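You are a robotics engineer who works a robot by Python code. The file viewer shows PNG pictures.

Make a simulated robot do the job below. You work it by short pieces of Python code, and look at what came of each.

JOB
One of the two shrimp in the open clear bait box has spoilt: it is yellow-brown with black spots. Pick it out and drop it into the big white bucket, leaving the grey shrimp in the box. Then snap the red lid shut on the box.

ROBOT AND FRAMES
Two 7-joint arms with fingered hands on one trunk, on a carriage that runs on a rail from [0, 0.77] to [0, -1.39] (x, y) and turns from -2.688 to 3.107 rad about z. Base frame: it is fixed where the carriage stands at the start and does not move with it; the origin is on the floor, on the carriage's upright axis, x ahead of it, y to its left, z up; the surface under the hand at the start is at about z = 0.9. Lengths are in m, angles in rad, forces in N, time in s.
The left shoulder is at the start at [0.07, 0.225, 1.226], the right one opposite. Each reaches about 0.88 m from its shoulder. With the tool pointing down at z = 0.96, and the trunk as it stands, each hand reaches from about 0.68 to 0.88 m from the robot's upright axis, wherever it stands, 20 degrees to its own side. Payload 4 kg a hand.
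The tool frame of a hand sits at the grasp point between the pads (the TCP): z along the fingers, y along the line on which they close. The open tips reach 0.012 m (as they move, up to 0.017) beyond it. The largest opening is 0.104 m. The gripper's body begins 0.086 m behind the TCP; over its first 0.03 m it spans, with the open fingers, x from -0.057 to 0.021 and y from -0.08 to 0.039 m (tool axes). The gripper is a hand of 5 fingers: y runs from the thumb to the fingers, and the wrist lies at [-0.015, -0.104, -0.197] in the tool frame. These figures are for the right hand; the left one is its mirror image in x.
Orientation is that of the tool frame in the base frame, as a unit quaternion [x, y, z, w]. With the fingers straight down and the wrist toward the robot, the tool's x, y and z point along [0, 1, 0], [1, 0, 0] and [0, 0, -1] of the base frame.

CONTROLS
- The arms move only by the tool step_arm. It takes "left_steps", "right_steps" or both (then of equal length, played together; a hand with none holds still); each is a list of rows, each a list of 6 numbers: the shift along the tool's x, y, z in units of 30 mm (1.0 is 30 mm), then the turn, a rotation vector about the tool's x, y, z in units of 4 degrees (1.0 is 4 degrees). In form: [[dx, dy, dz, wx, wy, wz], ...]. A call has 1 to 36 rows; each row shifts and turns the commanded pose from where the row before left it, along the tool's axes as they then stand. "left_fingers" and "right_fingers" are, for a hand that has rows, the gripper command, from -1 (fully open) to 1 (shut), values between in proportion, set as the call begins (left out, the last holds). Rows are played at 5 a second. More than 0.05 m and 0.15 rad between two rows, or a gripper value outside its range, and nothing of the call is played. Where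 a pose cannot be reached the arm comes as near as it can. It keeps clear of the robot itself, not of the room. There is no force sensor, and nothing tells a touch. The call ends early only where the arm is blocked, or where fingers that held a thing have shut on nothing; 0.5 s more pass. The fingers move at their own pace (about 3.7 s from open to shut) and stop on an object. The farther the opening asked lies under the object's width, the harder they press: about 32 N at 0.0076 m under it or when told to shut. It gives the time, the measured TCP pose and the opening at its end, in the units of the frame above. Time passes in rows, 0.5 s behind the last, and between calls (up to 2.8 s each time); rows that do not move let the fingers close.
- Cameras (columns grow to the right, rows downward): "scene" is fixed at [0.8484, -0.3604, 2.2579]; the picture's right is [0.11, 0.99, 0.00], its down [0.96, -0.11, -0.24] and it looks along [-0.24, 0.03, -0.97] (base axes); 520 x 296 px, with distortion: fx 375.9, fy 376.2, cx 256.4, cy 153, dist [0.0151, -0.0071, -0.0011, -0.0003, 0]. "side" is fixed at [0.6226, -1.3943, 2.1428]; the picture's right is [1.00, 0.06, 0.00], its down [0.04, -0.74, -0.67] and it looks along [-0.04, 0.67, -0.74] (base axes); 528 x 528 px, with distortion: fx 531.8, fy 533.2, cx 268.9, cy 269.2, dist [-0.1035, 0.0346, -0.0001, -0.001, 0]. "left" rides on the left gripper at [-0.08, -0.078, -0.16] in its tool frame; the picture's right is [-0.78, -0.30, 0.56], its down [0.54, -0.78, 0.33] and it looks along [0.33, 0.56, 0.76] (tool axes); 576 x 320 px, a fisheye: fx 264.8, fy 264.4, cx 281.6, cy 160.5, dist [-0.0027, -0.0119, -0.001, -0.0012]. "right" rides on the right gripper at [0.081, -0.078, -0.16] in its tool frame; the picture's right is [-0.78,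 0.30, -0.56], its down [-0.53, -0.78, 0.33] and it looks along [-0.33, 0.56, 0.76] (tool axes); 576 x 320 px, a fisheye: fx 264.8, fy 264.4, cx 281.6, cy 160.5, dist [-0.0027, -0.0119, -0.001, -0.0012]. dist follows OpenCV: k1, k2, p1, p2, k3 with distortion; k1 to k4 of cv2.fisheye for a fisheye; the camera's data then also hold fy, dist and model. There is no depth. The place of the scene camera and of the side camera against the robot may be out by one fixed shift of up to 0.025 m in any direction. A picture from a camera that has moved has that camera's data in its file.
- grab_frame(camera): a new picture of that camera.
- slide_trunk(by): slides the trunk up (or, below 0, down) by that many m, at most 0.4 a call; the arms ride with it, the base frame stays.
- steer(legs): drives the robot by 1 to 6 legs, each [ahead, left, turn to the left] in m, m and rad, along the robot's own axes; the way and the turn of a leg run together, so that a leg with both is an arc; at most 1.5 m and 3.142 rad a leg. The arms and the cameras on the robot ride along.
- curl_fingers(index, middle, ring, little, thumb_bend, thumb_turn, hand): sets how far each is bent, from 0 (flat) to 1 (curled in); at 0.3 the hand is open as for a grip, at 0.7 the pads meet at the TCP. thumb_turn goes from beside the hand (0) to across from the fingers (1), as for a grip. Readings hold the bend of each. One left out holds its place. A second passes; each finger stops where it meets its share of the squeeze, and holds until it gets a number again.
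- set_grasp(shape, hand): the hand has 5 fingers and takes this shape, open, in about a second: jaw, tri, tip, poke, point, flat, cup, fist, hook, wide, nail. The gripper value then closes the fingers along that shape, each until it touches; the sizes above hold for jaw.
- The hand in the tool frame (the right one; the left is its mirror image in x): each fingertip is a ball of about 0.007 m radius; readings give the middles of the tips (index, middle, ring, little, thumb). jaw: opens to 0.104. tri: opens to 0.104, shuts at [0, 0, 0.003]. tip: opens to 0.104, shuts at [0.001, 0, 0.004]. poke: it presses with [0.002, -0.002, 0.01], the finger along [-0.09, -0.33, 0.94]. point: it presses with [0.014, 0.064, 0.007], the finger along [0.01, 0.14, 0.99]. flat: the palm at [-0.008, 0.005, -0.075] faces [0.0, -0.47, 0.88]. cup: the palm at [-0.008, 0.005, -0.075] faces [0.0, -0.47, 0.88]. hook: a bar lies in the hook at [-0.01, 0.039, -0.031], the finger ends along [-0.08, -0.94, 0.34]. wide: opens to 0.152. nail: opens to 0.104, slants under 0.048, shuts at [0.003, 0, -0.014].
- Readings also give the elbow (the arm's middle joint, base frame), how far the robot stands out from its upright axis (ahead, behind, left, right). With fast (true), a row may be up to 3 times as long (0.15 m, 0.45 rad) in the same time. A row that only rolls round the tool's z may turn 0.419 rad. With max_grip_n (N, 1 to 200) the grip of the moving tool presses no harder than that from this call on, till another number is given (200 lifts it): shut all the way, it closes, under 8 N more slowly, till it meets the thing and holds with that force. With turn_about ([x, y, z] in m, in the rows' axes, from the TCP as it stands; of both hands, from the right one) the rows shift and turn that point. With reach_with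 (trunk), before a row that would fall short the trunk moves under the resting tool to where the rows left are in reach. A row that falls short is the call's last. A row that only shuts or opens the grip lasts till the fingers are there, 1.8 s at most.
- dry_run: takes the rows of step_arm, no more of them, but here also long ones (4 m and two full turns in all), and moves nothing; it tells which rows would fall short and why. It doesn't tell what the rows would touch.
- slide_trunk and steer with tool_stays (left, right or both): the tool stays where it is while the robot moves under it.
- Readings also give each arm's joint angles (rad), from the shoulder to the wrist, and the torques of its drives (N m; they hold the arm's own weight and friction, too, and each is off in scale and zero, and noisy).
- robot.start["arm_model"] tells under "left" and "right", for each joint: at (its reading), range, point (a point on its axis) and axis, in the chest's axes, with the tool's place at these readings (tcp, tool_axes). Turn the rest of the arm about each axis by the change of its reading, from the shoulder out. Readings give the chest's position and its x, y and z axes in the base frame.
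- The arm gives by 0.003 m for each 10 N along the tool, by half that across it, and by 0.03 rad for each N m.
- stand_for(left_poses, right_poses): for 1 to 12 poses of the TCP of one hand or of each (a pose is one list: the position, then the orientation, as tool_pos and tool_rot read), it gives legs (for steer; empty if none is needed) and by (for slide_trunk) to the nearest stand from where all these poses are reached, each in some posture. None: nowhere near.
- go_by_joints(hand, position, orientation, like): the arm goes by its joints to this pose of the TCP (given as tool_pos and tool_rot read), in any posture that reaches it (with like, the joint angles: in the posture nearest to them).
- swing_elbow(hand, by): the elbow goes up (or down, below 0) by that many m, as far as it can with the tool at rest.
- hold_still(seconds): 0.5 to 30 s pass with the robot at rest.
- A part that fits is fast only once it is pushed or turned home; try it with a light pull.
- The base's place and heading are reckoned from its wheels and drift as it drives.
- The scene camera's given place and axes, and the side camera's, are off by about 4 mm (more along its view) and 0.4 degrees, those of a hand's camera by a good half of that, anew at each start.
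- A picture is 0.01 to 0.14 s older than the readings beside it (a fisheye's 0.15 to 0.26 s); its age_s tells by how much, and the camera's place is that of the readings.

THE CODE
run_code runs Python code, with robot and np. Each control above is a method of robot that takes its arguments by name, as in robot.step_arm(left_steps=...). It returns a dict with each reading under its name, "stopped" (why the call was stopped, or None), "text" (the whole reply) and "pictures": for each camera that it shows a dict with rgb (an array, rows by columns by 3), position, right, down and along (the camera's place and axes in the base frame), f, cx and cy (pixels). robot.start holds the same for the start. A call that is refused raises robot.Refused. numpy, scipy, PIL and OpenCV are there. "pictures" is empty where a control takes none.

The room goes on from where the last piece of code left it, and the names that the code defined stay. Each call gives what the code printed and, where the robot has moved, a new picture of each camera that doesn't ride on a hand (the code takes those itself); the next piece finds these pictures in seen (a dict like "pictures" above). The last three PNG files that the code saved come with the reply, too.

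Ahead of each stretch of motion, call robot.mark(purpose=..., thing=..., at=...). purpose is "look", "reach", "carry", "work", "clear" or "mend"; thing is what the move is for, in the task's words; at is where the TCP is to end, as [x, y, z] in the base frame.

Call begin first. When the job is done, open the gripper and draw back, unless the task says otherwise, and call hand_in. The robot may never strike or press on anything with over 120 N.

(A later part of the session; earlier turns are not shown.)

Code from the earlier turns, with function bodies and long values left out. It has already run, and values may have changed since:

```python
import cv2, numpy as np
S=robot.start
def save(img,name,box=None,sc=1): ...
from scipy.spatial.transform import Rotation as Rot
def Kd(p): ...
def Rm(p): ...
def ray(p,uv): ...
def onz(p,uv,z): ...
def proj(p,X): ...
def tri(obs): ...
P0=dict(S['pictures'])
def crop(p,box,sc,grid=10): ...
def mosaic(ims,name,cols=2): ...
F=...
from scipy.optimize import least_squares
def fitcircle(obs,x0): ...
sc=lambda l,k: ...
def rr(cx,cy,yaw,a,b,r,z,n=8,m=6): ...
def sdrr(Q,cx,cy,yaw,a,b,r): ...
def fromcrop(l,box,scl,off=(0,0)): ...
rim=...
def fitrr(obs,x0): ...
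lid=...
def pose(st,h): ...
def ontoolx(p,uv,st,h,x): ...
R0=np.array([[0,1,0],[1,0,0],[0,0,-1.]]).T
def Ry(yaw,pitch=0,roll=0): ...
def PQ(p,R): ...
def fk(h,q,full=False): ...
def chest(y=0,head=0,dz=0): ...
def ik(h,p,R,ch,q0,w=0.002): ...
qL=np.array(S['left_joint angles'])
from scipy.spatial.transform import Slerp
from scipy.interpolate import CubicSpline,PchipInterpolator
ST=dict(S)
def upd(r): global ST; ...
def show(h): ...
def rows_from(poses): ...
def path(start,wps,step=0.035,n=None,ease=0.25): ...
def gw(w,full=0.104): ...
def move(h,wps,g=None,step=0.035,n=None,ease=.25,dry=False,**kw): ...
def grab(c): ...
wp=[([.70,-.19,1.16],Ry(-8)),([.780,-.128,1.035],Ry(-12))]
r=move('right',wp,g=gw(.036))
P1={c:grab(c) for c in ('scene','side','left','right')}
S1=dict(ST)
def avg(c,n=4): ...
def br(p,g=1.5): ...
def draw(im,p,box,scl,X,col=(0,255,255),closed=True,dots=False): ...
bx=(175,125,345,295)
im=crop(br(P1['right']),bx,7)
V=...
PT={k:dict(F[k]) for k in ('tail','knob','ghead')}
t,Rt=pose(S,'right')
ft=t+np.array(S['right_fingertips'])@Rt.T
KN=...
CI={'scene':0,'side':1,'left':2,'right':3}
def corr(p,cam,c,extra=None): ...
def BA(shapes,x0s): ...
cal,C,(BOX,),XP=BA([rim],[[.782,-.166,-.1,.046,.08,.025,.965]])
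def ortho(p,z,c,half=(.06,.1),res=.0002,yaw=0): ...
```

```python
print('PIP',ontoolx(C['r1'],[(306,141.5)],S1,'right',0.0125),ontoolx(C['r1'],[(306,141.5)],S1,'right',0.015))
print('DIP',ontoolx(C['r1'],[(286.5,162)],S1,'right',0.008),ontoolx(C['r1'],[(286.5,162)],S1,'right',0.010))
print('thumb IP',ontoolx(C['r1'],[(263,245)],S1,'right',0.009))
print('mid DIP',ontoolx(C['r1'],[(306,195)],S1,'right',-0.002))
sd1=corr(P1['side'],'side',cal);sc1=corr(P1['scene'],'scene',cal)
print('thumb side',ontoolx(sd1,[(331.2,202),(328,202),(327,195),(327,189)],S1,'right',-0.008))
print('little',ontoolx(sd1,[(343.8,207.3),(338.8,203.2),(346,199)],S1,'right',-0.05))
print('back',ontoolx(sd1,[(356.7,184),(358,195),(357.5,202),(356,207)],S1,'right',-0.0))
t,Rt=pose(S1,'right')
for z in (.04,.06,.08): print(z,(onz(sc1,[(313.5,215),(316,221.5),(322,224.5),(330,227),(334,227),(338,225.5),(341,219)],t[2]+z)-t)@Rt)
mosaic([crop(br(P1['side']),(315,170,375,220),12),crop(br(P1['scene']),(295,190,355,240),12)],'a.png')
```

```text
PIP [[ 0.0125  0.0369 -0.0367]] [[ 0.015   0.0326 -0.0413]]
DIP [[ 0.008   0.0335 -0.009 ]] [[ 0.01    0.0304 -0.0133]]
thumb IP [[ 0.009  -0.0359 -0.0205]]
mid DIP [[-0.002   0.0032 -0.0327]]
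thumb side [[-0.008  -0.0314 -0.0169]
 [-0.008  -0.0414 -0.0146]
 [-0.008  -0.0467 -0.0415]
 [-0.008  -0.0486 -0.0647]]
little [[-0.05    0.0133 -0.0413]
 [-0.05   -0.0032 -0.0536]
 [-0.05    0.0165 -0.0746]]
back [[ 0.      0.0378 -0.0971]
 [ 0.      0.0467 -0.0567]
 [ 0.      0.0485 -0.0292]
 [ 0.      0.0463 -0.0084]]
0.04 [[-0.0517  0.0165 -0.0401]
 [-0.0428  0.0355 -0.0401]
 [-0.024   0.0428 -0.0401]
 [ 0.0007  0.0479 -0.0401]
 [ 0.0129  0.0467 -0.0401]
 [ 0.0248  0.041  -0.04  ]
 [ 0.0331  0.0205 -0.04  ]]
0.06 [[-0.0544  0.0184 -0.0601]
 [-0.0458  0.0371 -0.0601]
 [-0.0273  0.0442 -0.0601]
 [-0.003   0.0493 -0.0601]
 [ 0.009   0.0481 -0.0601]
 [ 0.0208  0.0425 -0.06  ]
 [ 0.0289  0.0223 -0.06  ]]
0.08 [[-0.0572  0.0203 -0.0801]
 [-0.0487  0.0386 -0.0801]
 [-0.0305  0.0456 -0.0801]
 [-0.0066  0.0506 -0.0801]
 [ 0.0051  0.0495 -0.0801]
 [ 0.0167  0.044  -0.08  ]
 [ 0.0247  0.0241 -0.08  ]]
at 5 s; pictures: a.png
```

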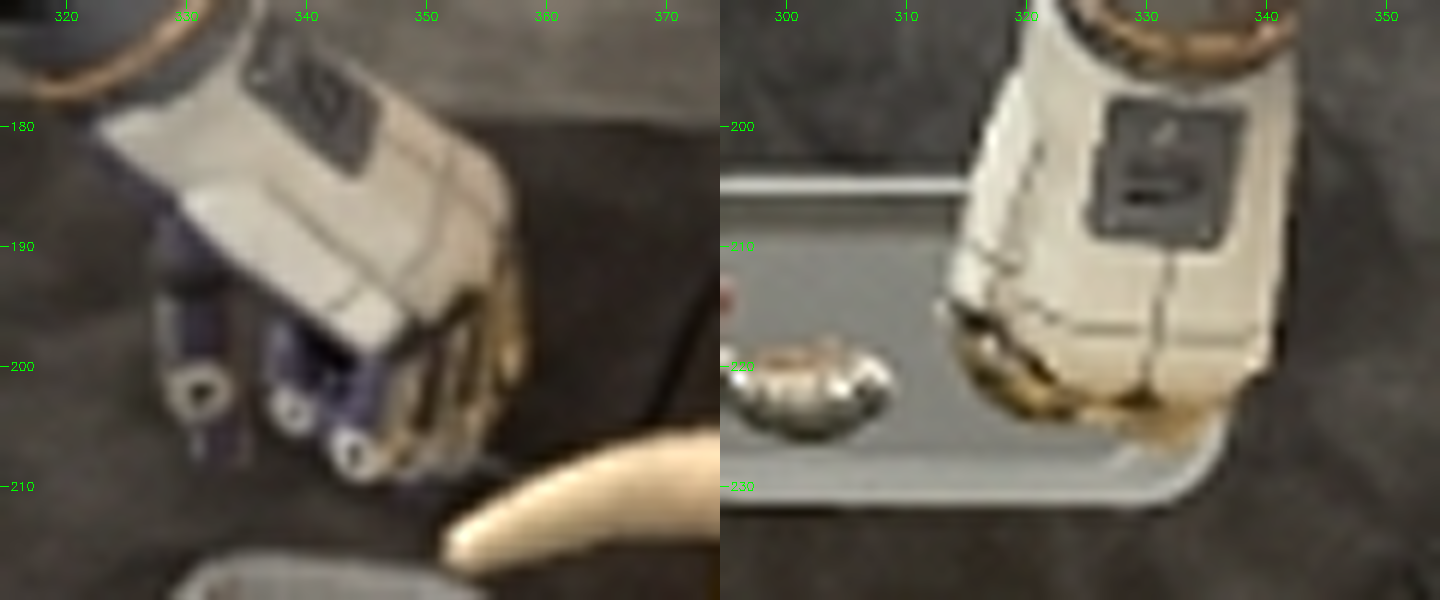

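```python
HS=np.array([[-.001,.022,.0035,.007],[.001,.030,-.010,.008],[.005,.036,-.035,.0095],[.007,.034,-.045,.01],[.008,.032,-.055,.01],
[0,-.0225,.003,.0075],[0,-.032,-.018,.01],[0,-.034,-.04,.01],[0,-.034,-.055,.013],
[-.011,.029,-.034,.0095],[-.01,.003,-.033,.008],[-.028,.024,-.033,.0095],[-.026,-.003,-.04,.008],[-.043,.013,-.039,.009],[-.041,-.005,-.048,.008],[-.036,-.009,-.062,.007],[-.047,.016,-.06,.01]])
def b2w(u,v,z,B=None):
    B=BOX if B is None else B
    c,s=np.cos(B[2]),np.sin(B[2]);return np.array([B[0]+c*u-s*v,B[1]+s*u+c*v,z])
WALL=np.vstack([rr(BOX[0],BOX[1],BOX[2],.035+.007*k,.069+.008*k,.016+.005*k,.906+.054*k,8,40) for k in np.linspace(0,1,25)])
def clear(p,R):
    X=p+HS[:,:3]@R.T
    return np.linalg.norm(X[:,None]-WALL[None],axis=2).min(1)-HS[:,3]
def Rg(rel,lean): return Rot.from_euler('z',BOX[2]).as_matrix()@Rot.from_euler('y',-lean,degrees=True).as_matrix()@Ry(rel)
for rel,u,v in((-25,.008,.034),(-32,.007,.031),(-40,.005,.028),(-48,.003,.0255)):
  for lean in (0,4,8,12):
    c=clear(b2w(u,v,.914),Rg(rel,lean));q,e,m=ik('right',b2w(u,v,.914),Rg(rel,lean),chest(),np.array(ST['right_joint angles']))
    print(rel,lean,np.round(c*1000).astype(int),np.round(q,2),round(e,4))
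G=b2w(.005,.028,.914);RG=Rg(-40,7)
move('right',[(G-RG[:,2]*.07,RG),(G,RG)],dry=True)
```

```text
-25 0 [ 1 -6 -7 -9 -1 16  7  8  8  1 26 13 27 30 20 24 32] [ 1.42 -0.03 -1.74  0.37 -2.07  1.05 -1.97] 0.0001
-25 4 [ 1 -5 -9 -6  2 16  6  5  4  4 28 15 24 31 17 20 33] [ 1.44  0.06 -1.81  0.57 -2.14  1.04 -1.8 ] 0.0
-25 8 [ 1 -4 -6 -2  6 16  5  3  0  6 30 18 22 28 13 15 28] [ 1.46  0.1  -1.87  0.69 -2.2   1.02 -1.65] 0.0
-25 12 [ 1 -3 -3  1 10 16  3  0 -4  9 32 20 19 25 10 10 24] [ 1.48  0.13 -1.93  0.78 -2.27  1.   -1.51] 0.0
-32 0 [ 3 -3 -8 -7  0 16  8  9  9  5 28 18 24 27 15 20 30] [ 1.41 -0.12 -1.73  0.2  -2.08  1.08 -1.93] 0.0014
-32 4 [ 3 -2 -6 -4  3 16  7  6  5  8 30 20 21 24 12 16 26] [ 1.43  0.   -1.8   0.47 -2.13  1.09 -1.73] 0.0
-32 8 [ 3 -1 -3  0  7 16  5  3  1 10 32 23 18 22  8 11 22] [ 1.45  0.06 -1.87  0.62 -2.19  1.08 -1.58] 0.0
-32 12 [ 4  0  0  3 11 16  4  1 -3 13 29 25 15 19  5  7 17] [ 1.47  0.1  -1.93  0.73 -2.25  1.07 -1.44] 0.0
-40 0 [ 7  1 -5 -4  2 16  9 10 10 11 31 25 19 19  9 16 22] [ 1.41 -0.16 -1.74  0.15 -2.09  1.14 -1.83] 0.0074
-40 4 [ 7  2 -2  0  6 16  7  7  6 13 31 27 16 16  5 12 18] [ 1.41 -0.09 -1.79  0.3  -2.12  1.14 -1.69] 0.0002
-40 8 [ 7  3  1  3 10 16  6  4  1 16 28 30 13 14  2  7 14] [ 1.44  0.   -1.85  0.52 -2.18  1.15 -1.51] 0.0
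-40 12 [ 7  4  4  7 14 16  5  2 -3 18 26 29 11 11 -1  3  9] [ 1.45  0.05 -1.91  0.65 -2.23  1.14 -1.37] 0.0
-48 0 [11  5  0  1  5 16 10 11 11 17 30 29 15 12  3 13 15] [ 1.41 -0.17 -1.75  0.14 -2.1   1.21 -1.7 ] 0.015
-48 4 [11  6  3  4  9 16  8  8  7 19 27 26 12  9  0  9 11] [ 1.4  -0.17 -1.78  0.16 -2.12  1.19 -1.64] 0.0057
-48 8 [11  7  6  8 13 16  7  6  3 21 25 24  9  6 -4  5  6] [ 1.41 -0.09 -1.83  0.34 -2.16  1.2  -1.48] 0.0001
-48 12 [11  8  9 11 17 16  6  3 -1 24 23 22  6  3 -7  1  2] [ 1.44 -0.01 -1.89  0.53 -2.2   1.2  -1.32] 0.0
11 every row is in reach
right fingertips at the last pose, as now bent (base frame): [[0.814, -0.158, 0.912], [0.781, -0.143, 0.959], [0.767, -0.152, 0.966], [0.757, -0.158, 0.972], [0.779, -0.121, 0.908]]
at 5 s; pictures: scene, side
```

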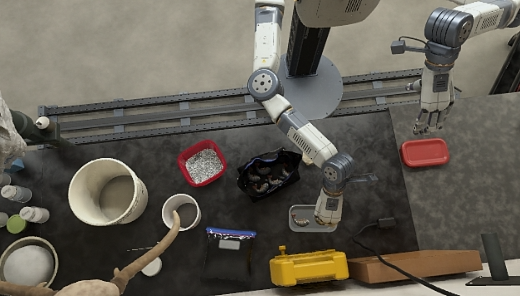

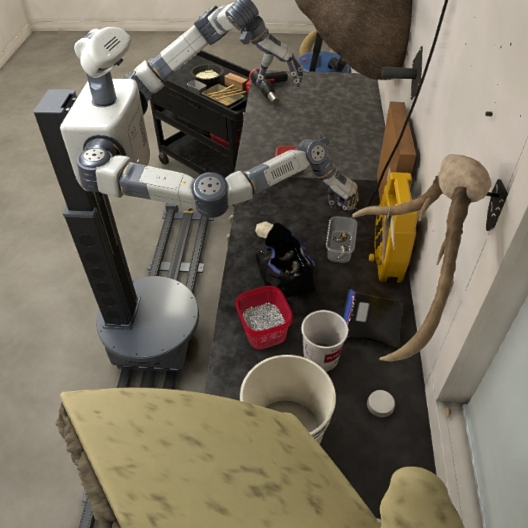

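```python
RG=Rg(-40,8);G=b2w(.005,.028,.915)
for z in (.915,.925,.935,.945,.955,.965,.975):
    us=np.arange(-.006,.012,.001);c=[clear(b2w(u,.028,z),RG).min() for u in us];print(z,round(us[np.argmax(c)],3),round(max(c),4))
robot.mark(purpose='reach',thing='spoilt shrimp',at=[float(a) for a in G])
r=move('right',[(b2w(.001,.028,.985),RG),(b2w(.002,.028,.948),RG)],g=gw(.031),step=.025)
print(b2w(.002,.028,.948),ST['right_fingertips'])
P2={c:corr(grab(c),c,cal) for c in ('scene','side','right')};S2=dict(ST)
def view(p,st,h,bx,scl,extra=None,g=1.5):
    im=crop(br(p,g),bx,scl);t,Rt=pose(st,h)
    draw(im,p,bx,scl,t+np.array(st[h+'_fingertips'])@Rt.T,dots=True)
    draw(im,p,bx,scl,rr(*BOX),(255,0,0))
    if extra is not None: draw(im,p,bx,scl,extra,(0,255,0),dots=True)
    return im
ex=G+np.array(ST['right_fingertips'])[[0,4]]@RG.T
mosaic([view(P2['right'],S2,'right',(150,90,400,320),5,np.vstack([ex,b2w(.005,.028,.911)]))],'a.png',1)
mosaic([view(P2['side'],S2,'right',(305,190,380,270),9,ex),view(P2['scene'],S2,'right',(280,170,355,250),9,ex)],'b.png')
```

```text
0.915 0.005 0.0011
0.925 0.003 0.0037
0.935 0.003 0.0068
0.945 0.003 0.008
0.955 0.003 0.0105
0.965 0.002 0.016
0.975 0.001 0.0206
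right t 7.6 pos [ 0.7924 -0.1405  0.9474] ypr [-46.9  -6.3   5. ] w 0.0333 q [1.395, 0.054, -1.494, 0.614, -2.482, 1.295, -1.587] tau [25.01, -0.21, 3.87, 0.68, -0.79, -0.11, -0.01] base [-0.0027, -0.0008, 0.0] [0.0011, -0.0001, 1.2265]
[ 0.7924 -0.1388  0.948 ] [[0.0004, 0.0222, 0.0041], [-0.0089, -0.0037, -0.0477], [-0.025, -0.0071, -0.0559], [-0.0366, -0.0088, -0.0616], [0.0, -0.0222, 0.0029]]
at 8 s; pictures: scene, side, a.png, b.png
```

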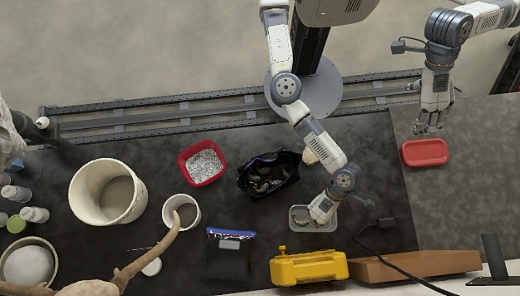

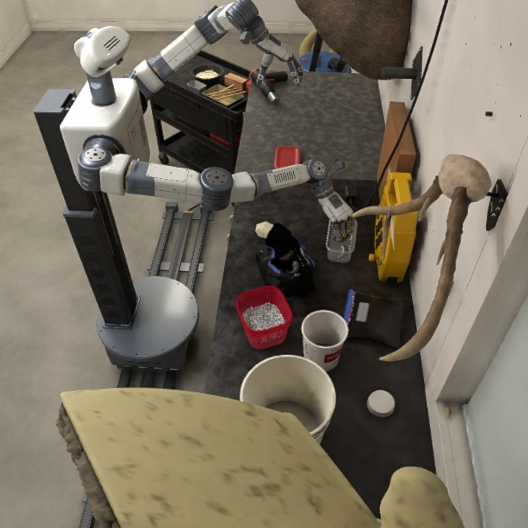

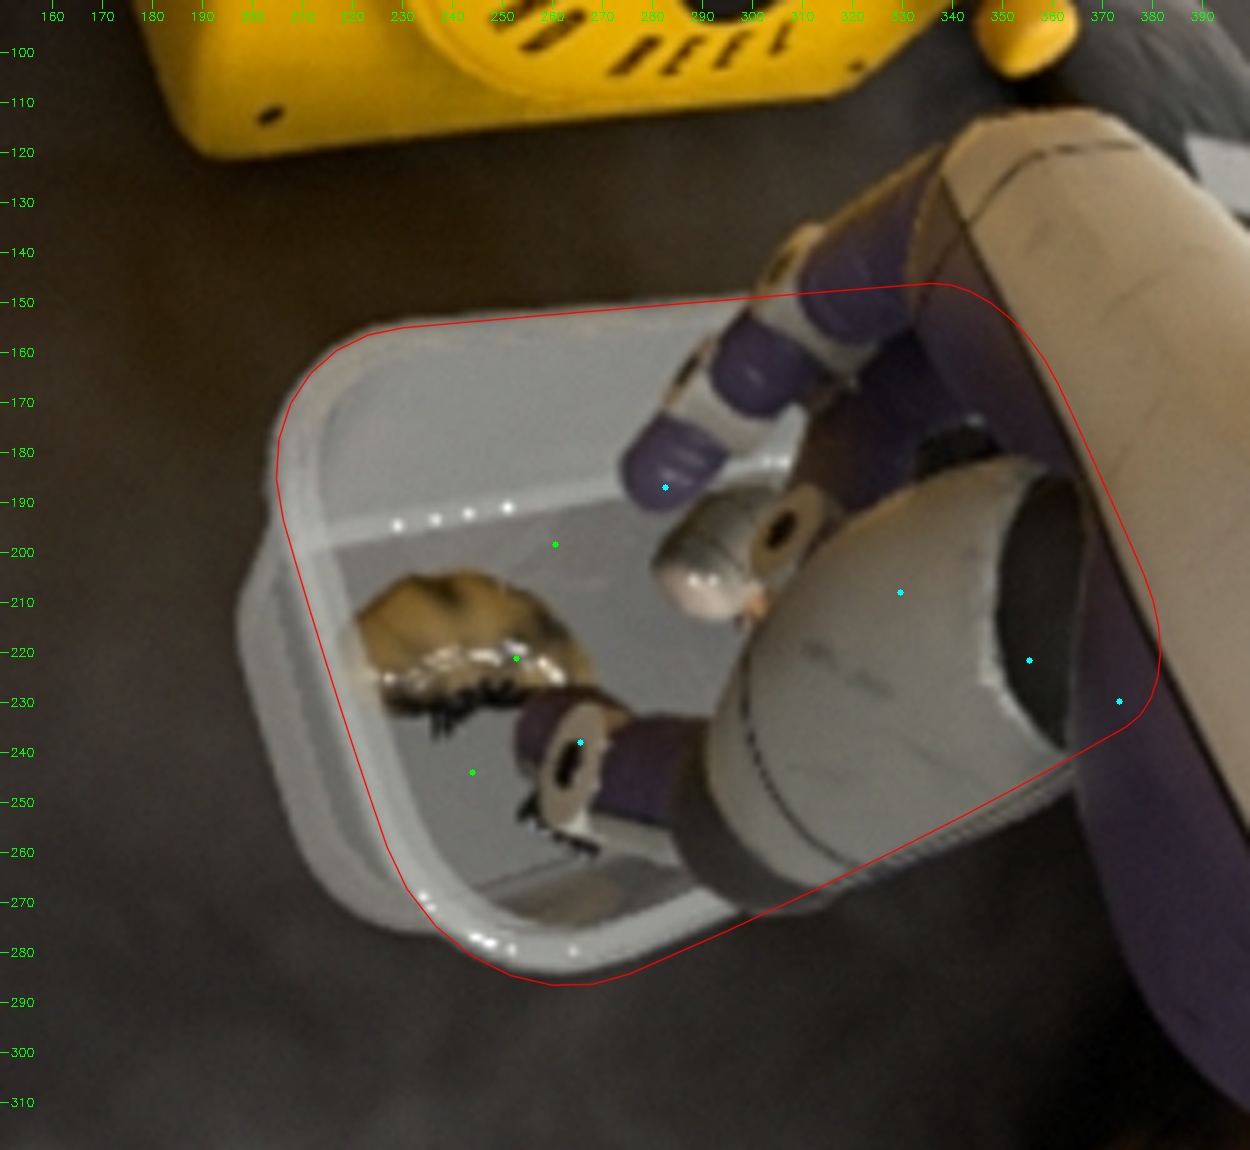

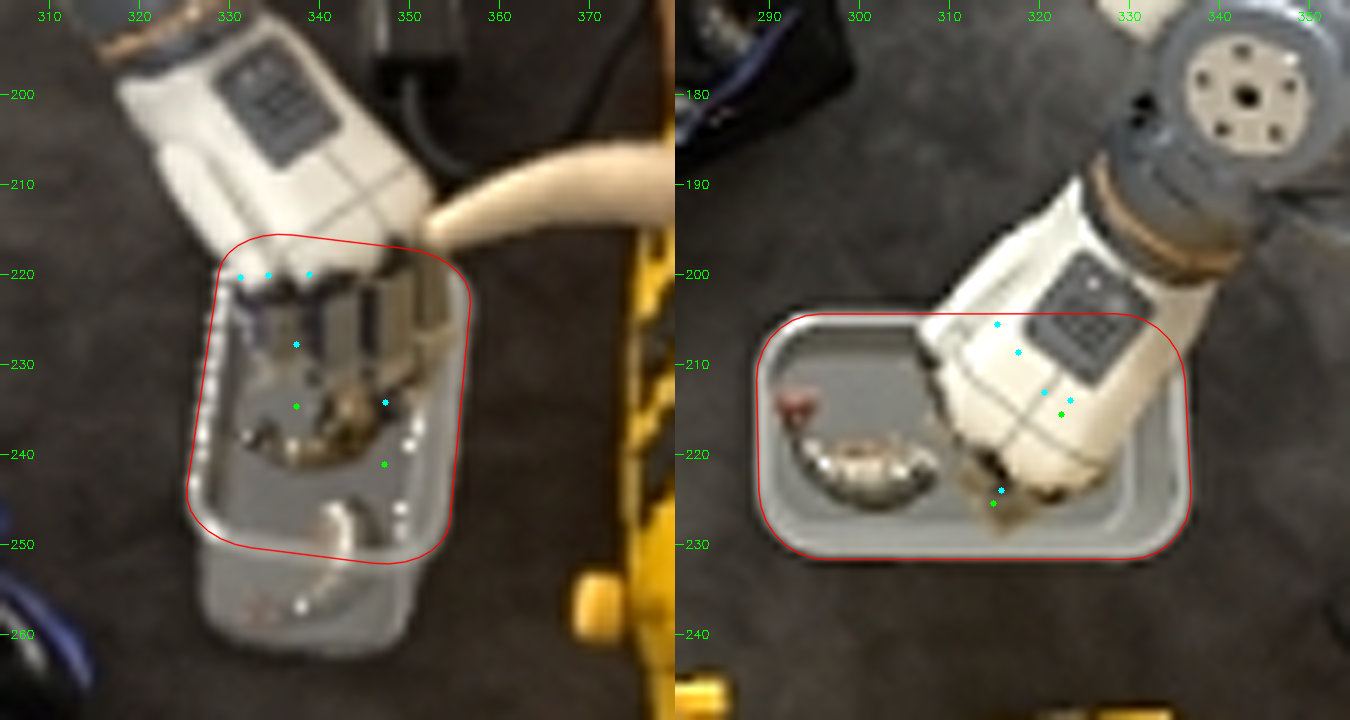

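```python
G=b2w(.0045,.029,.915)
r=move('right',[(b2w(.003,.029,.926),RG),(G,RG)],n=5)
P3={c:corr(grab(c),c,cal) for c in ('right',)};S3=dict(ST)
if not r['stopped']:
    upd(robot.step_arm(right_steps=[[0]*6],right_fingers=1,max_grip_n=6));show('right');print(ST['right_fingertips'])
P4={c:corr(grab(c),c,cal) for c in ('scene','side','right')};S4=dict(ST)
mosaic([view(P3['right'],S3,'right',(190,110,400,320),3.5),view(P4['right'],S4,'right',(190,110,400,320),3.5)],'a.png',2)
mosaic([view(P4['side'],S4,'right',(305,190,380,270),9),view(P4['scene'],S4,'right',(280,170,355,250),9)],'b.png')
```

```text
right t 9.2 pos [ 0.7958 -0.1377  0.9175] ypr [-47.   -5.9   5.3] w 0.0297 q [1.353, 0.005, -1.506, 0.511, -2.487, 1.216, -1.583] tau [22.62, -0.89, 3.13, 0.56, -0.2, 0.04, -0.13] base [-0.0027, -0.0008, 0.0] [0.0008, -0.0001, 1.2265]
right t 11.3 pos [ 0.7953 -0.1379  0.9181] ypr [-46.8  -6.    5.4] w 0.0 q [1.354, 0.005, -1.506, 0.511, -2.487, 1.216, -1.585] tau [21.49, 0.0, 2.71, -0.19, -0.34, 0.1, -0.08] base [-0.0027, -0.0008, 0.0] [-0.0012, -0.0003, 1.2256]
[[0.0014, 0.0088, 0.0048], [-0.0084, -0.0044, -0.0515], [-0.0246, -0.0063, -0.0595], [-0.036, -0.0084, -0.065], [-0.0003, -0.0086, 0.004]]
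at 11 s; pictures: scene, side, a.png, b.png
```

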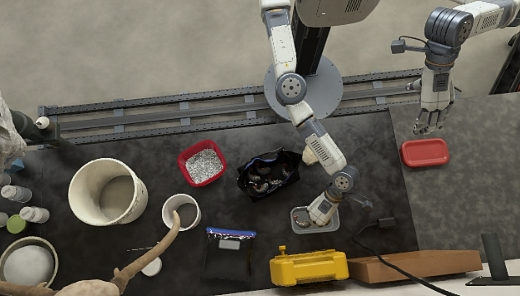

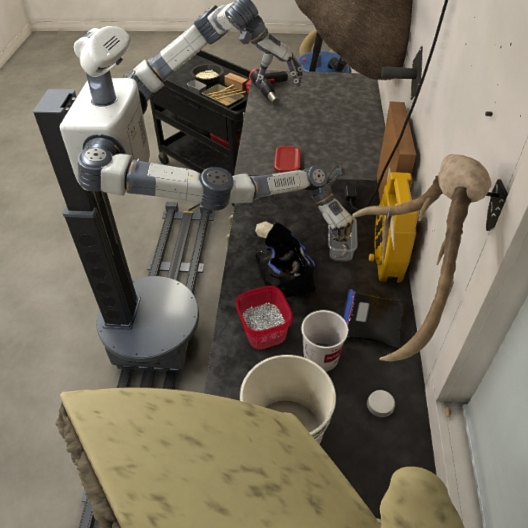

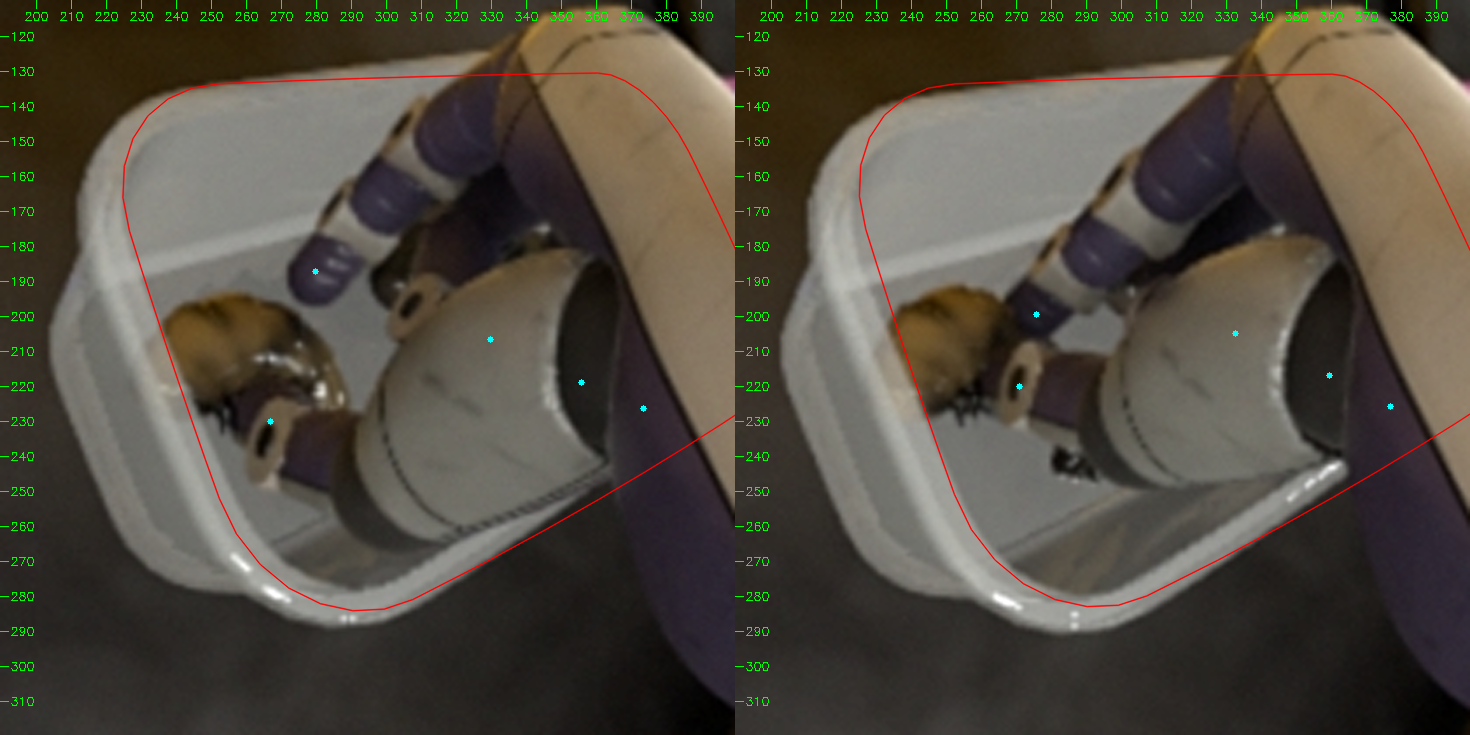

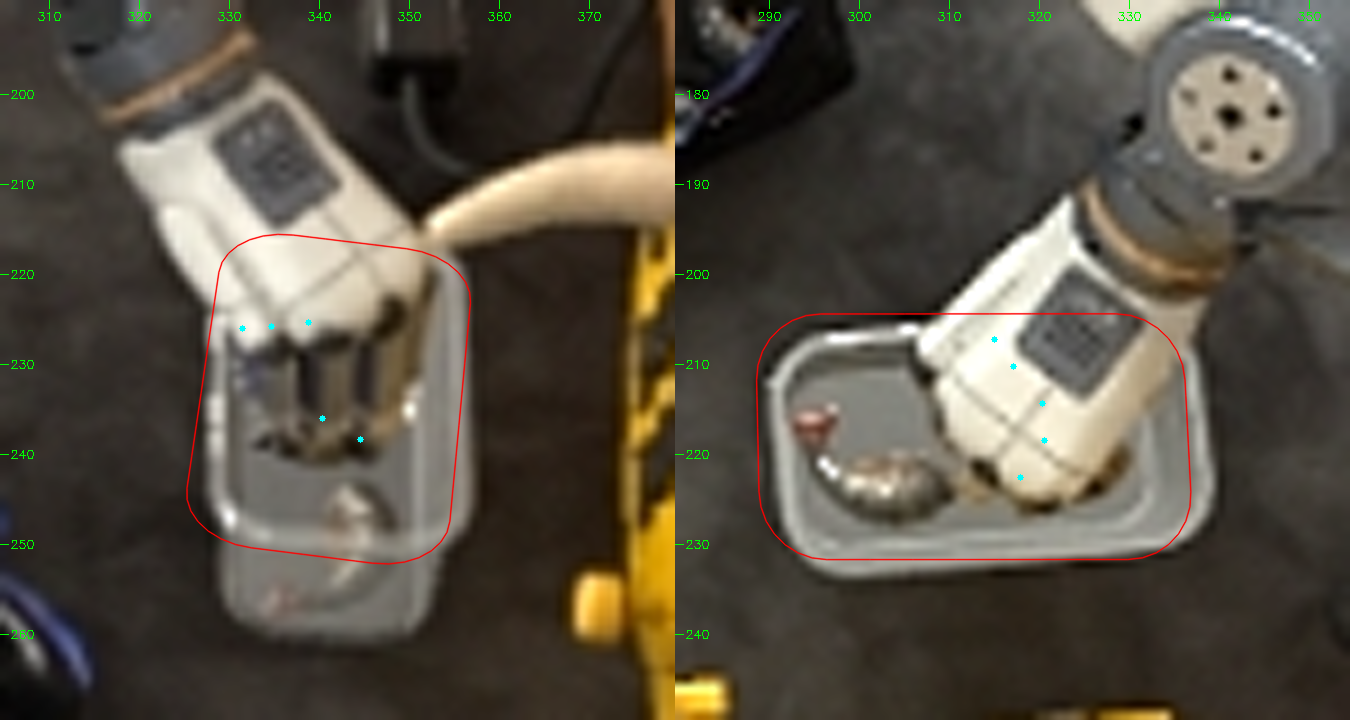

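```python
mosaic([crop(br(P3['right'],2.2),(220,160,320,270),7),crop(br(P4['right'],2.2),(220,160,320,270),7)],'a.png',2)
mosaic([crop(br(P4['right'],1.8),(190,110,400,320),6)],'b.png',1)
pl=corr(grab('left'),'left',cal)
mosaic([crop(br(P4['side'],2),(315,210,370,270),12),crop(br(pl,2),(385,80,460,150),10)],'c.png')
print(S3['right_fingertips'],S3['right_bend'],S4['right_bend'])
```

```text
[[0.0015, 0.0197, 0.0036], [-0.0091, -0.0044, -0.049], [-0.0252, -0.0067, -0.0568], [-0.0359, -0.0083, -0.0629], [0.0002, -0.0175, 0.0019]] [0.6, 0.94, 0.96, 0.97, 0.6, 1.0] [0.65, 0.95, 0.97, 0.98, 0.7, 1.0]
at 11 s; pictures: a.png, b.png, c.png
```

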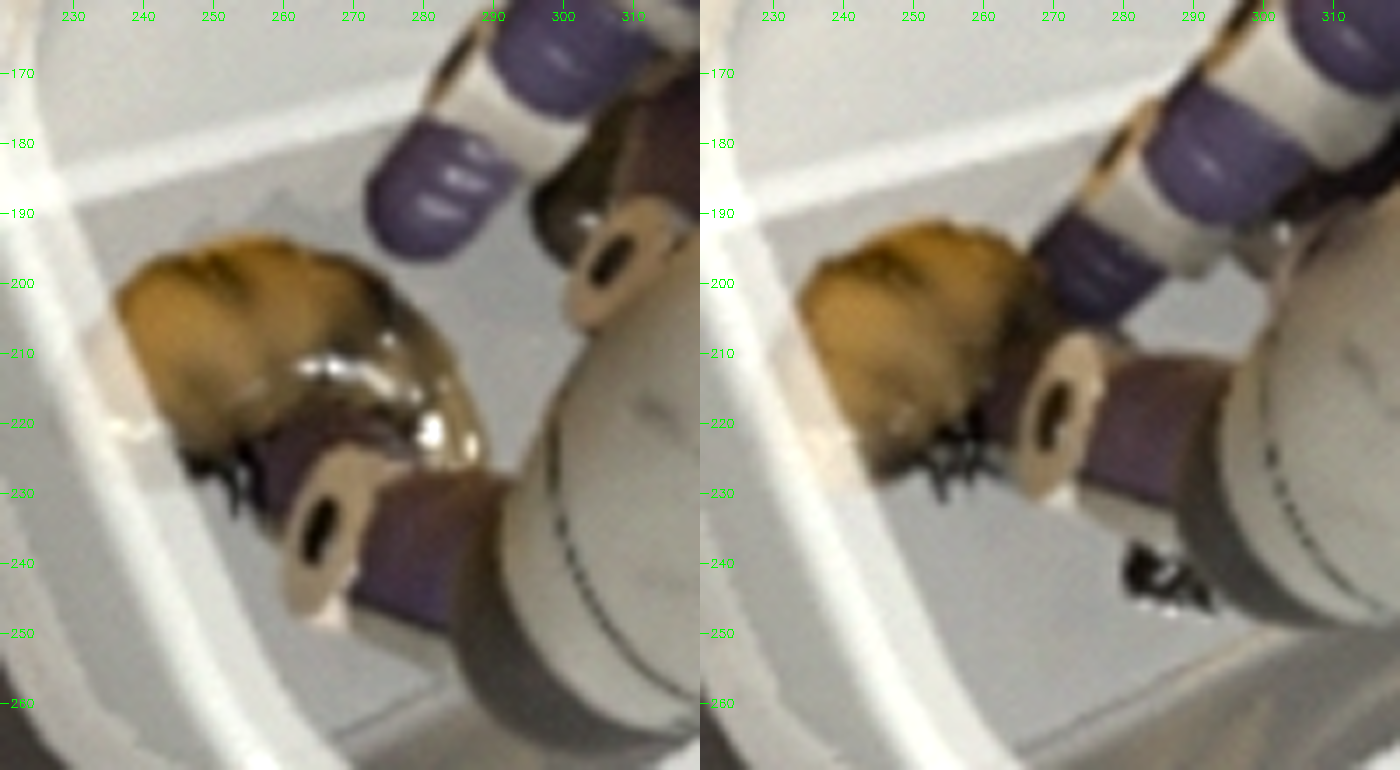

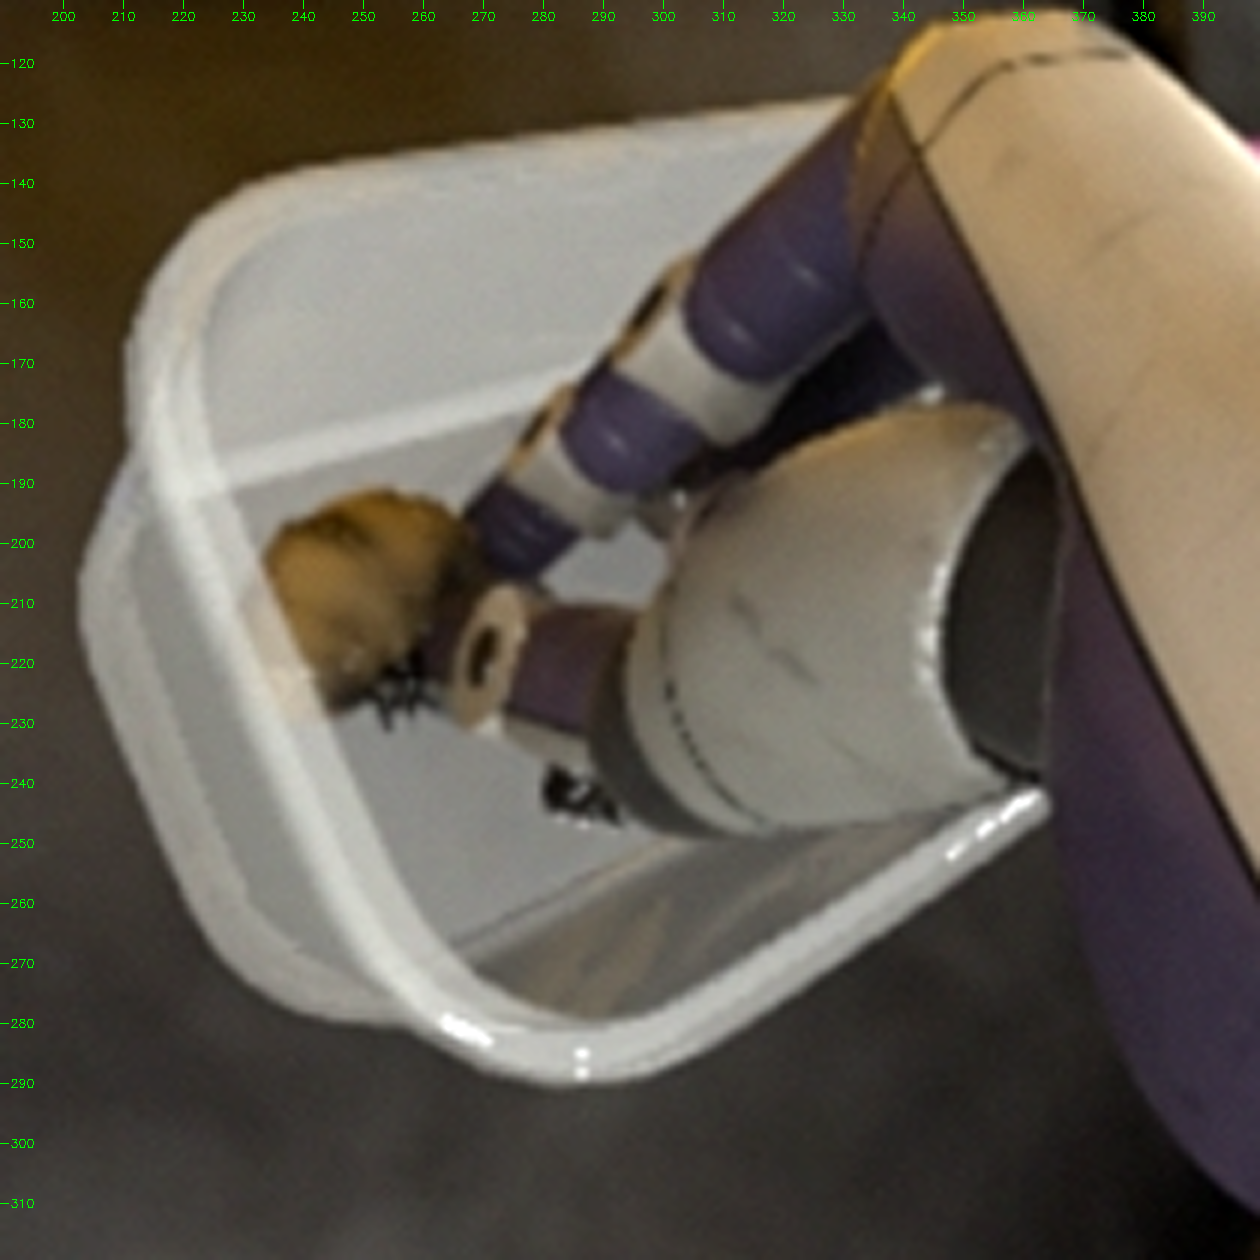

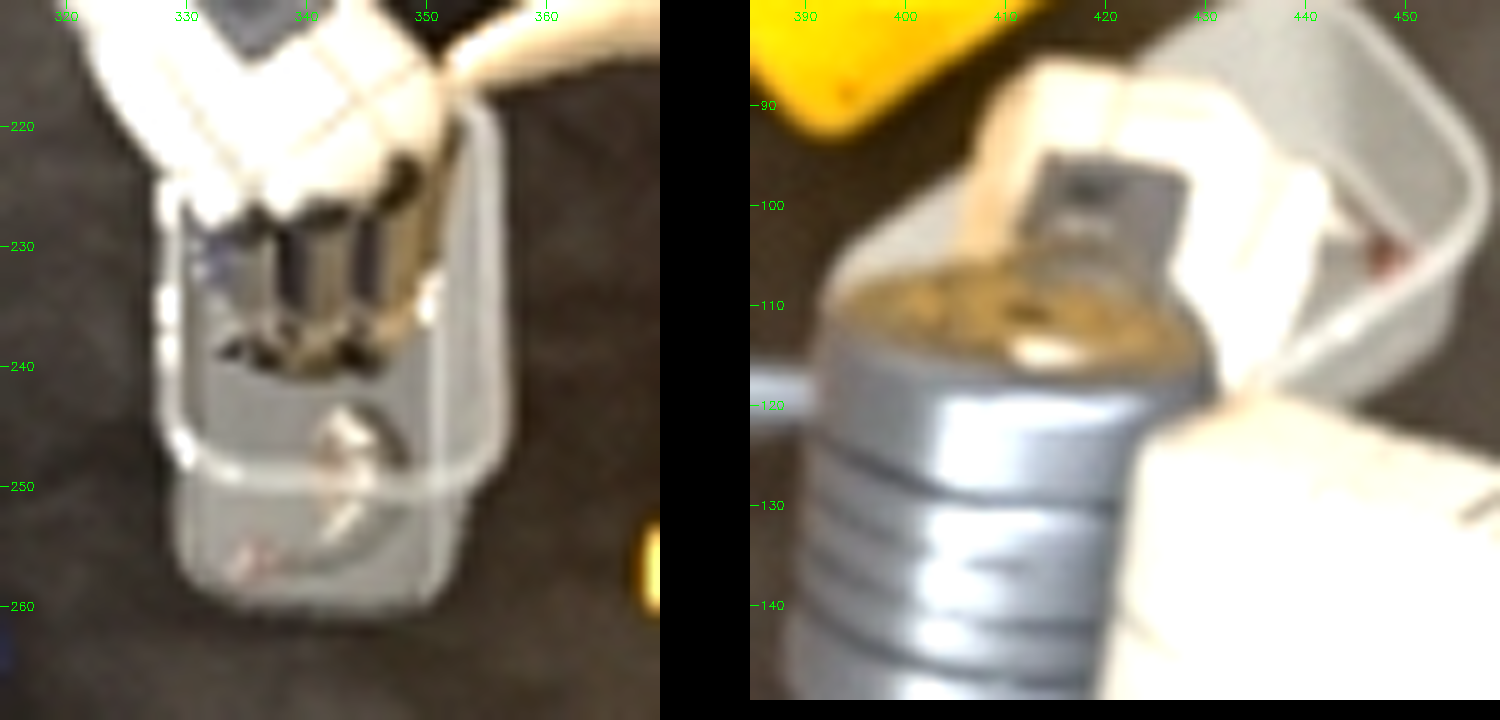

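```python
robot.mark(purpose='carry',thing='spoilt shrimp',at=[.64,-.815,1.12])
p,R=pose(ST,'right')
r=move('right',[(p+[0,0,.045],R)],n=6);print(ST['right_fingertips'])
P5={c:corr(grab(c),c,cal) for c in ('scene','side','right')};S5=dict(ST)
mosaic([crop(br(P5['right'],1.8),(170,110,380,320),5)],'a.png',1)
mosaic([view(P5['side'],S5,'right',(305,190,380,270),9),view(P5['scene'],S5,'right',(280,170,355,250),9)],'b.png')
```

```text
right t 12.9 pos [ 0.7964 -0.1369  0.961 ] ypr [-47.   -6.1   5.4] w 0.0 q [1.415, 0.054, -1.497, 0.618, -2.461, 1.304, -1.593] tau [24.8, 0.36, 4.11, 0.59, -0.58, -0.05, -0.05] base [-0.0027, -0.0008, 0.0] [-0.0011, 0.0011, 1.2259]
[[0.0014, 0.0088, 0.0048], [-0.0087, -0.0019, -0.0588], [-0.0245, -0.0049, -0.0646], [-0.0369, -0.0049, -0.0709], [-0.0011, -0.008, 0.0046]]
at 13 s; pictures: scene, side, a.png, b.png
```

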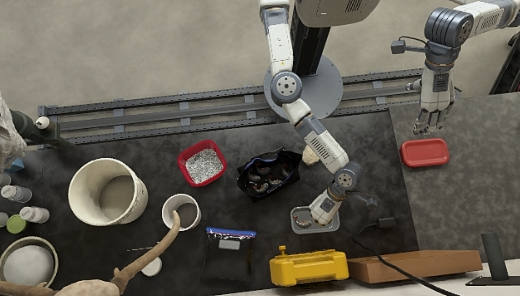

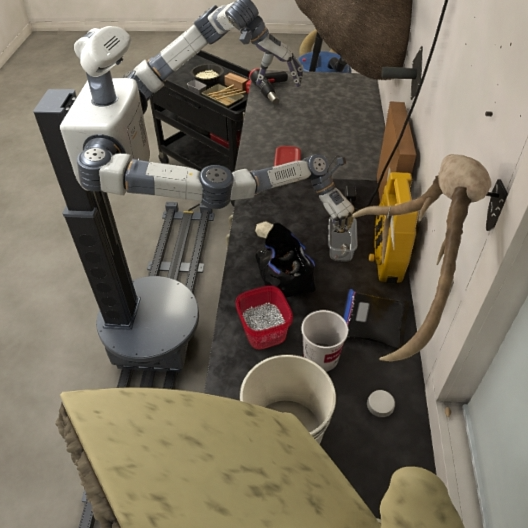

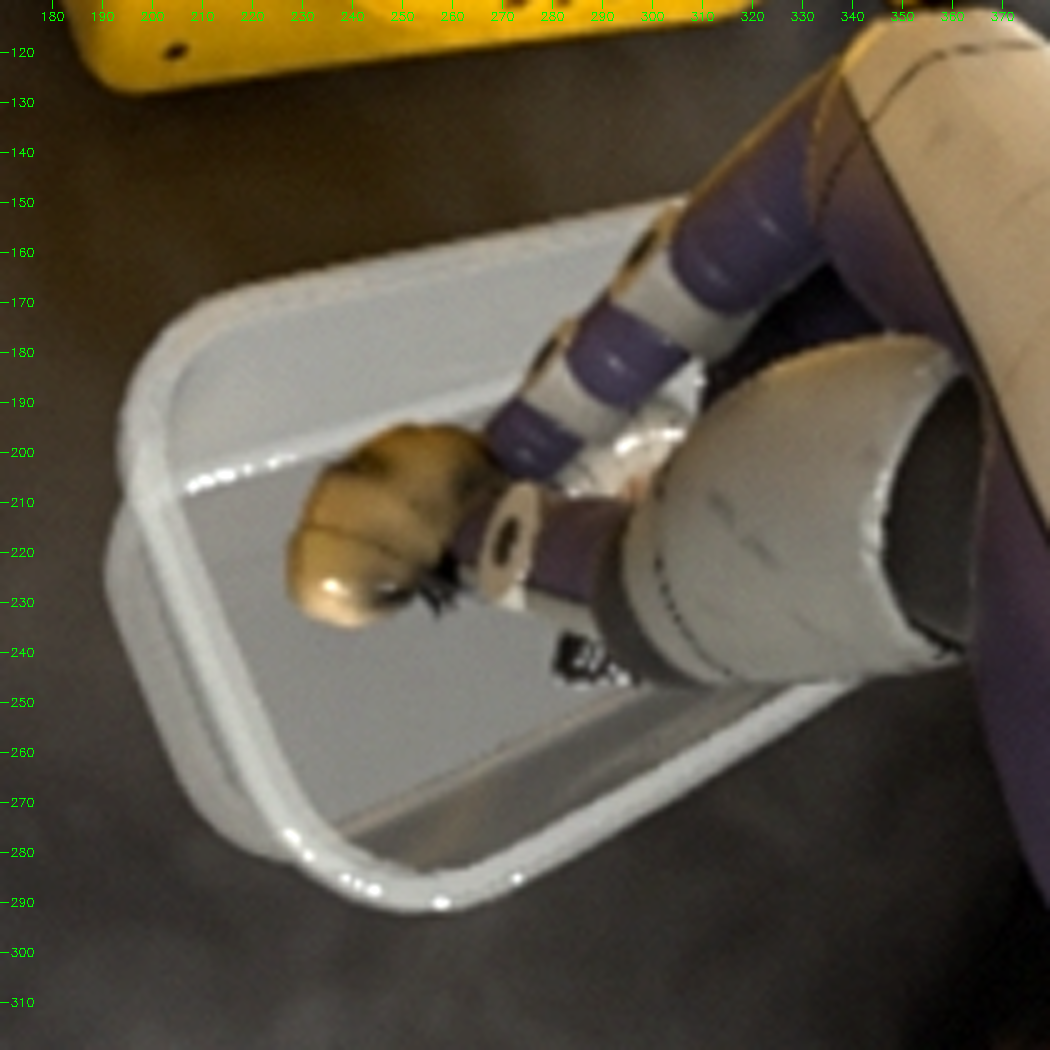

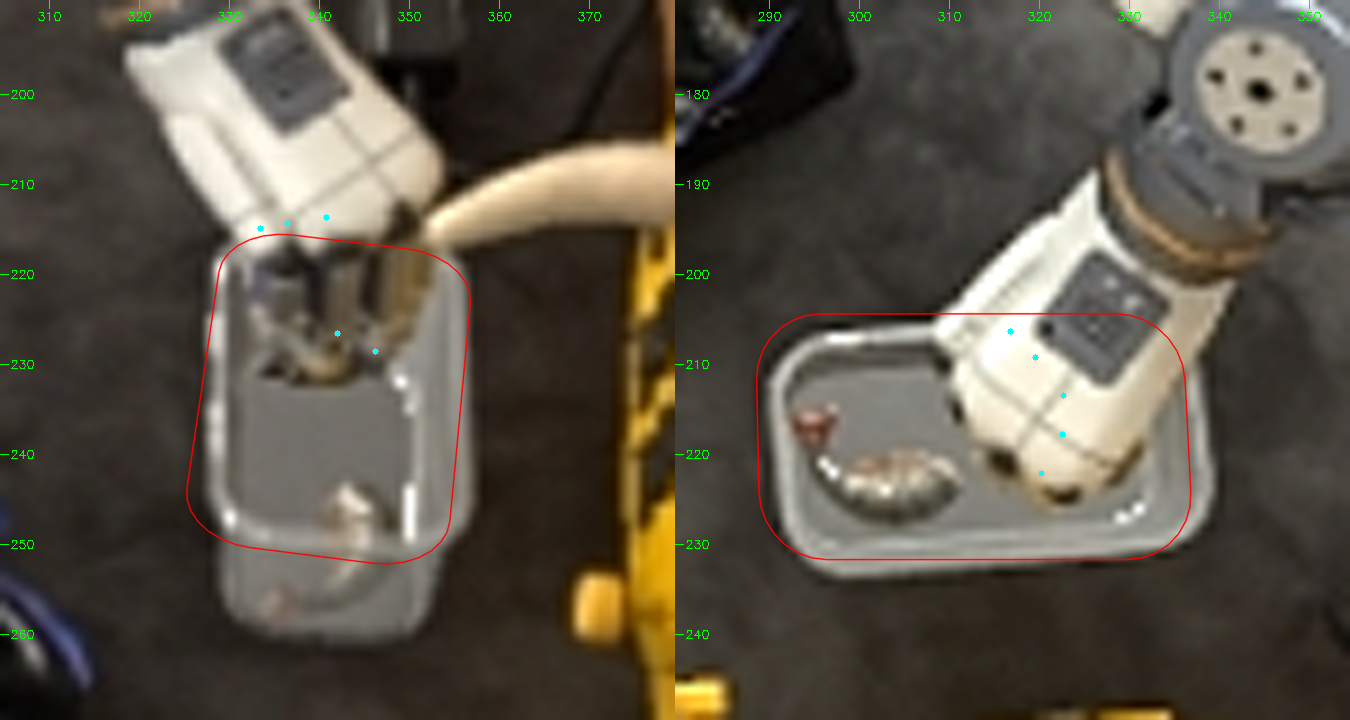

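```python
print('ant1',tri([(C['scene'],(174.4,210.5)),(C['side'],(352.5,215.7))]))
print('feather',tri([(C['right'],(436.8,117.3)),(C['side'],(382.5,262))]),tri([(C['right'],(436.8,117.3)),(C['side'],(393.5,249))]))
bk=fitcircle([(C['scene'],sc([(205,585),(310,473),(412,570),(310,677),(240,505),(380,645)],3)),(C['side'],sc([(600,990),(720,886),(840,985),(640,915),(810,920),(810,1055)],2.5))],[.6,-.8,1.1,.12]);print('bucket',bk)
print('cup',tri([(C['scene'],sc((541,637),3)),(C['side'],sc((812,821),2.5))]))
print('lid',fitrr([(C[c],lid[c]) for c in lid],[.58,.25,0,.046,.083,.02,.93]))
qR=np.array(ST['right_joint angles'])
for y in (-.15,-.2,-.25,-.3,-.35):
    ch=chest(y)
    for nm,h,p,R,q0 in (('bucket','right',[.635,-.812,1.08],Ry(-40),qR),('lid','left',[.597,.27,.918],Ry(0),qL),('lid+','left',[.597,.27,1.02],Ry(0),qL),('box','left',[.79,-.165,.96],Ry(-3),qL),('box+','left',[.79,-.165,1.02],Ry(-3),qL),('boxR','right',[.79,-.2,.97],Ry(20),qR)):
        q,e,m=ik(h,p,R,ch,q0);print(y,nm,np.round(q,2),round(e,4),round(m,2))
```

```text
ant1 (array([ 0.7584, -0.5445,  1.3716]), [array([-0. ,  0.2]), array([-0.2, -0. ])])
feather (array([ 0.8306, -0.6051,  1.299 ]), [array([-0.2,  1. ]), array([ 0.7, -0.7])]) (array([ 0.8409, -0.5958,  1.3108]), [array([ 1.8, -7.9]), array([-5. ,  5.6])])
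bucket (array([ 0.6385, -0.8186,  1.0894,  0.1051]), np.float64(0.005006057995038782))
cup (array([ 0.7247, -0.5963,  1.0348]), [array([ 0. , -0.1]), array([0.1, 0.1])])
lid (array([ 0.5977,  0.2797, -0.0071,  0.049 ,  0.083 ,  0.0288,  0.9185]), np.float64(0.0023))
-0.15 bucket [ 1.76  1.11 -1.72  0.9  -1.84  1.07 -2.58] 0.0 0.42
-0.15 lid [ 1.54  1.22 -1.86  1.62 -1.98  0.69 -2.5 ] 0.0 0.5
-0.15 lid+ [ 1.75  1.26 -1.82  1.67 -1.83  0.91 -2.62] 0.0 0.38
-0.15 box [ 1.48 -0.18 -1.69  0.33 -1.86  0.89 -2.54] 0.0003 0.22
-0.15 box+ [ 1.58 -0.14 -1.68  0.41 -1.82  0.98 -2.53] 0.0002 0.26
-0.15 boxR [ 1.52  0.1  -1.7   0.61 -1.63  0.81 -2.92] 0.0003 0.08
-0.2 bucket [ 1.74  1.14 -1.67  1.11 -1.95  1.15 -2.4 ] 0.0 0.6
-0.2 lid [ 1.59  1.25 -1.93  1.51 -1.81  0.62 -2.72] 0.0001 0.28
-0.2 lid+ [ 1.77  1.3  -1.85  1.57 -1.72  0.87 -2.8 ] 0.0001 0.2
-0.2 box [ 1.51  0.02 -1.75  0.59 -1.85  0.88 -2.45] 0.0 0.42
-0.2 box+ [ 1.61  0.04 -1.73  0.64 -1.81  0.97 -2.47] 0.0 0.44
-0.2 boxR [ 1.5  -0.06 -1.67  0.44 -1.64  0.83 -2.94] 0.0005 0.06
-0.25 bucket [ 1.73  1.15 -1.64  1.27 -2.02  1.23 -2.25] 0.0 0.75
-0.25 lid [ 1.53  1.27 -1.86  1.38 -1.62  0.61 -2.98] 0.0004 0.02
-0.25 lid+ [ 1.72  1.32 -1.78  1.43 -1.61  0.87 -3.  ] 0.0003 0.0
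-0.25 box [ 1.53  0.15 -1.77  0.72 -1.84  0.86 -2.45] 0.0 0.55
-0.25 box+ [ 1.62  0.17 -1.75  0.76 -1.79  0.95 -2.48] 0.0 0.52
-0.25 boxR [ 1.48 -0.25 -1.64  0.2  -1.63  0.83 -3.  ] 0.0069 0.0
-0.3 bucket [ 1.73  1.12 -1.65  1.4  -2.06  1.29 -2.12] 0.0 0.71
-0.3 lid [ 1.67  1.28 -2.05  1.32 -1.57  0.55 -3.  ] 0.0225 0.0
-0.3 lid+ [ 1.95  1.32 -2.08  1.39 -1.57  0.79 -3.  ] 0.0252 0.0
-0.3 box [ 1.54  0.27 -1.79  0.8  -1.81  0.84 -2.5 ] 0.0 0.5
-0.3 box+ [ 1.63  0.28 -1.76  0.83 -1.77  0.93 -2.53] 0.0 0.47
-0.3 boxR [ 1.47 -0.34 -1.58  0.14 -1.73  0.81 -2.95] 0.0222 0.06
-0.35 bucket [ 1.75  1.08 -1.68  1.49 -2.07  1.35 -1.99] 0.0 0.65
-0.35 lid [ 1.72  1.28 -2.14  1.27 -1.57  0.5  -3.  ] 0.0472 0.0
-0.35 lid+ [ 2.04  1.32 -2.22  1.34 -1.57  0.74 -3.  ] 0.0507 0.0
-0.35 box [ 1.55  0.36 -1.8   0.83 -1.76  0.81 -2.58] 0.0001 0.42
-0.35 box+ [ 1.64  0.38 -1.77  0.86 -1.72  0.9  -2.6 ] 0.0001 0.4
-0.35 boxR [ 1.46 -0.4  -1.57  0.15 -1.81  0.78 -2.85] 0.0406 0.0
at 13 s; pictures: none, as the robot has not moved
```

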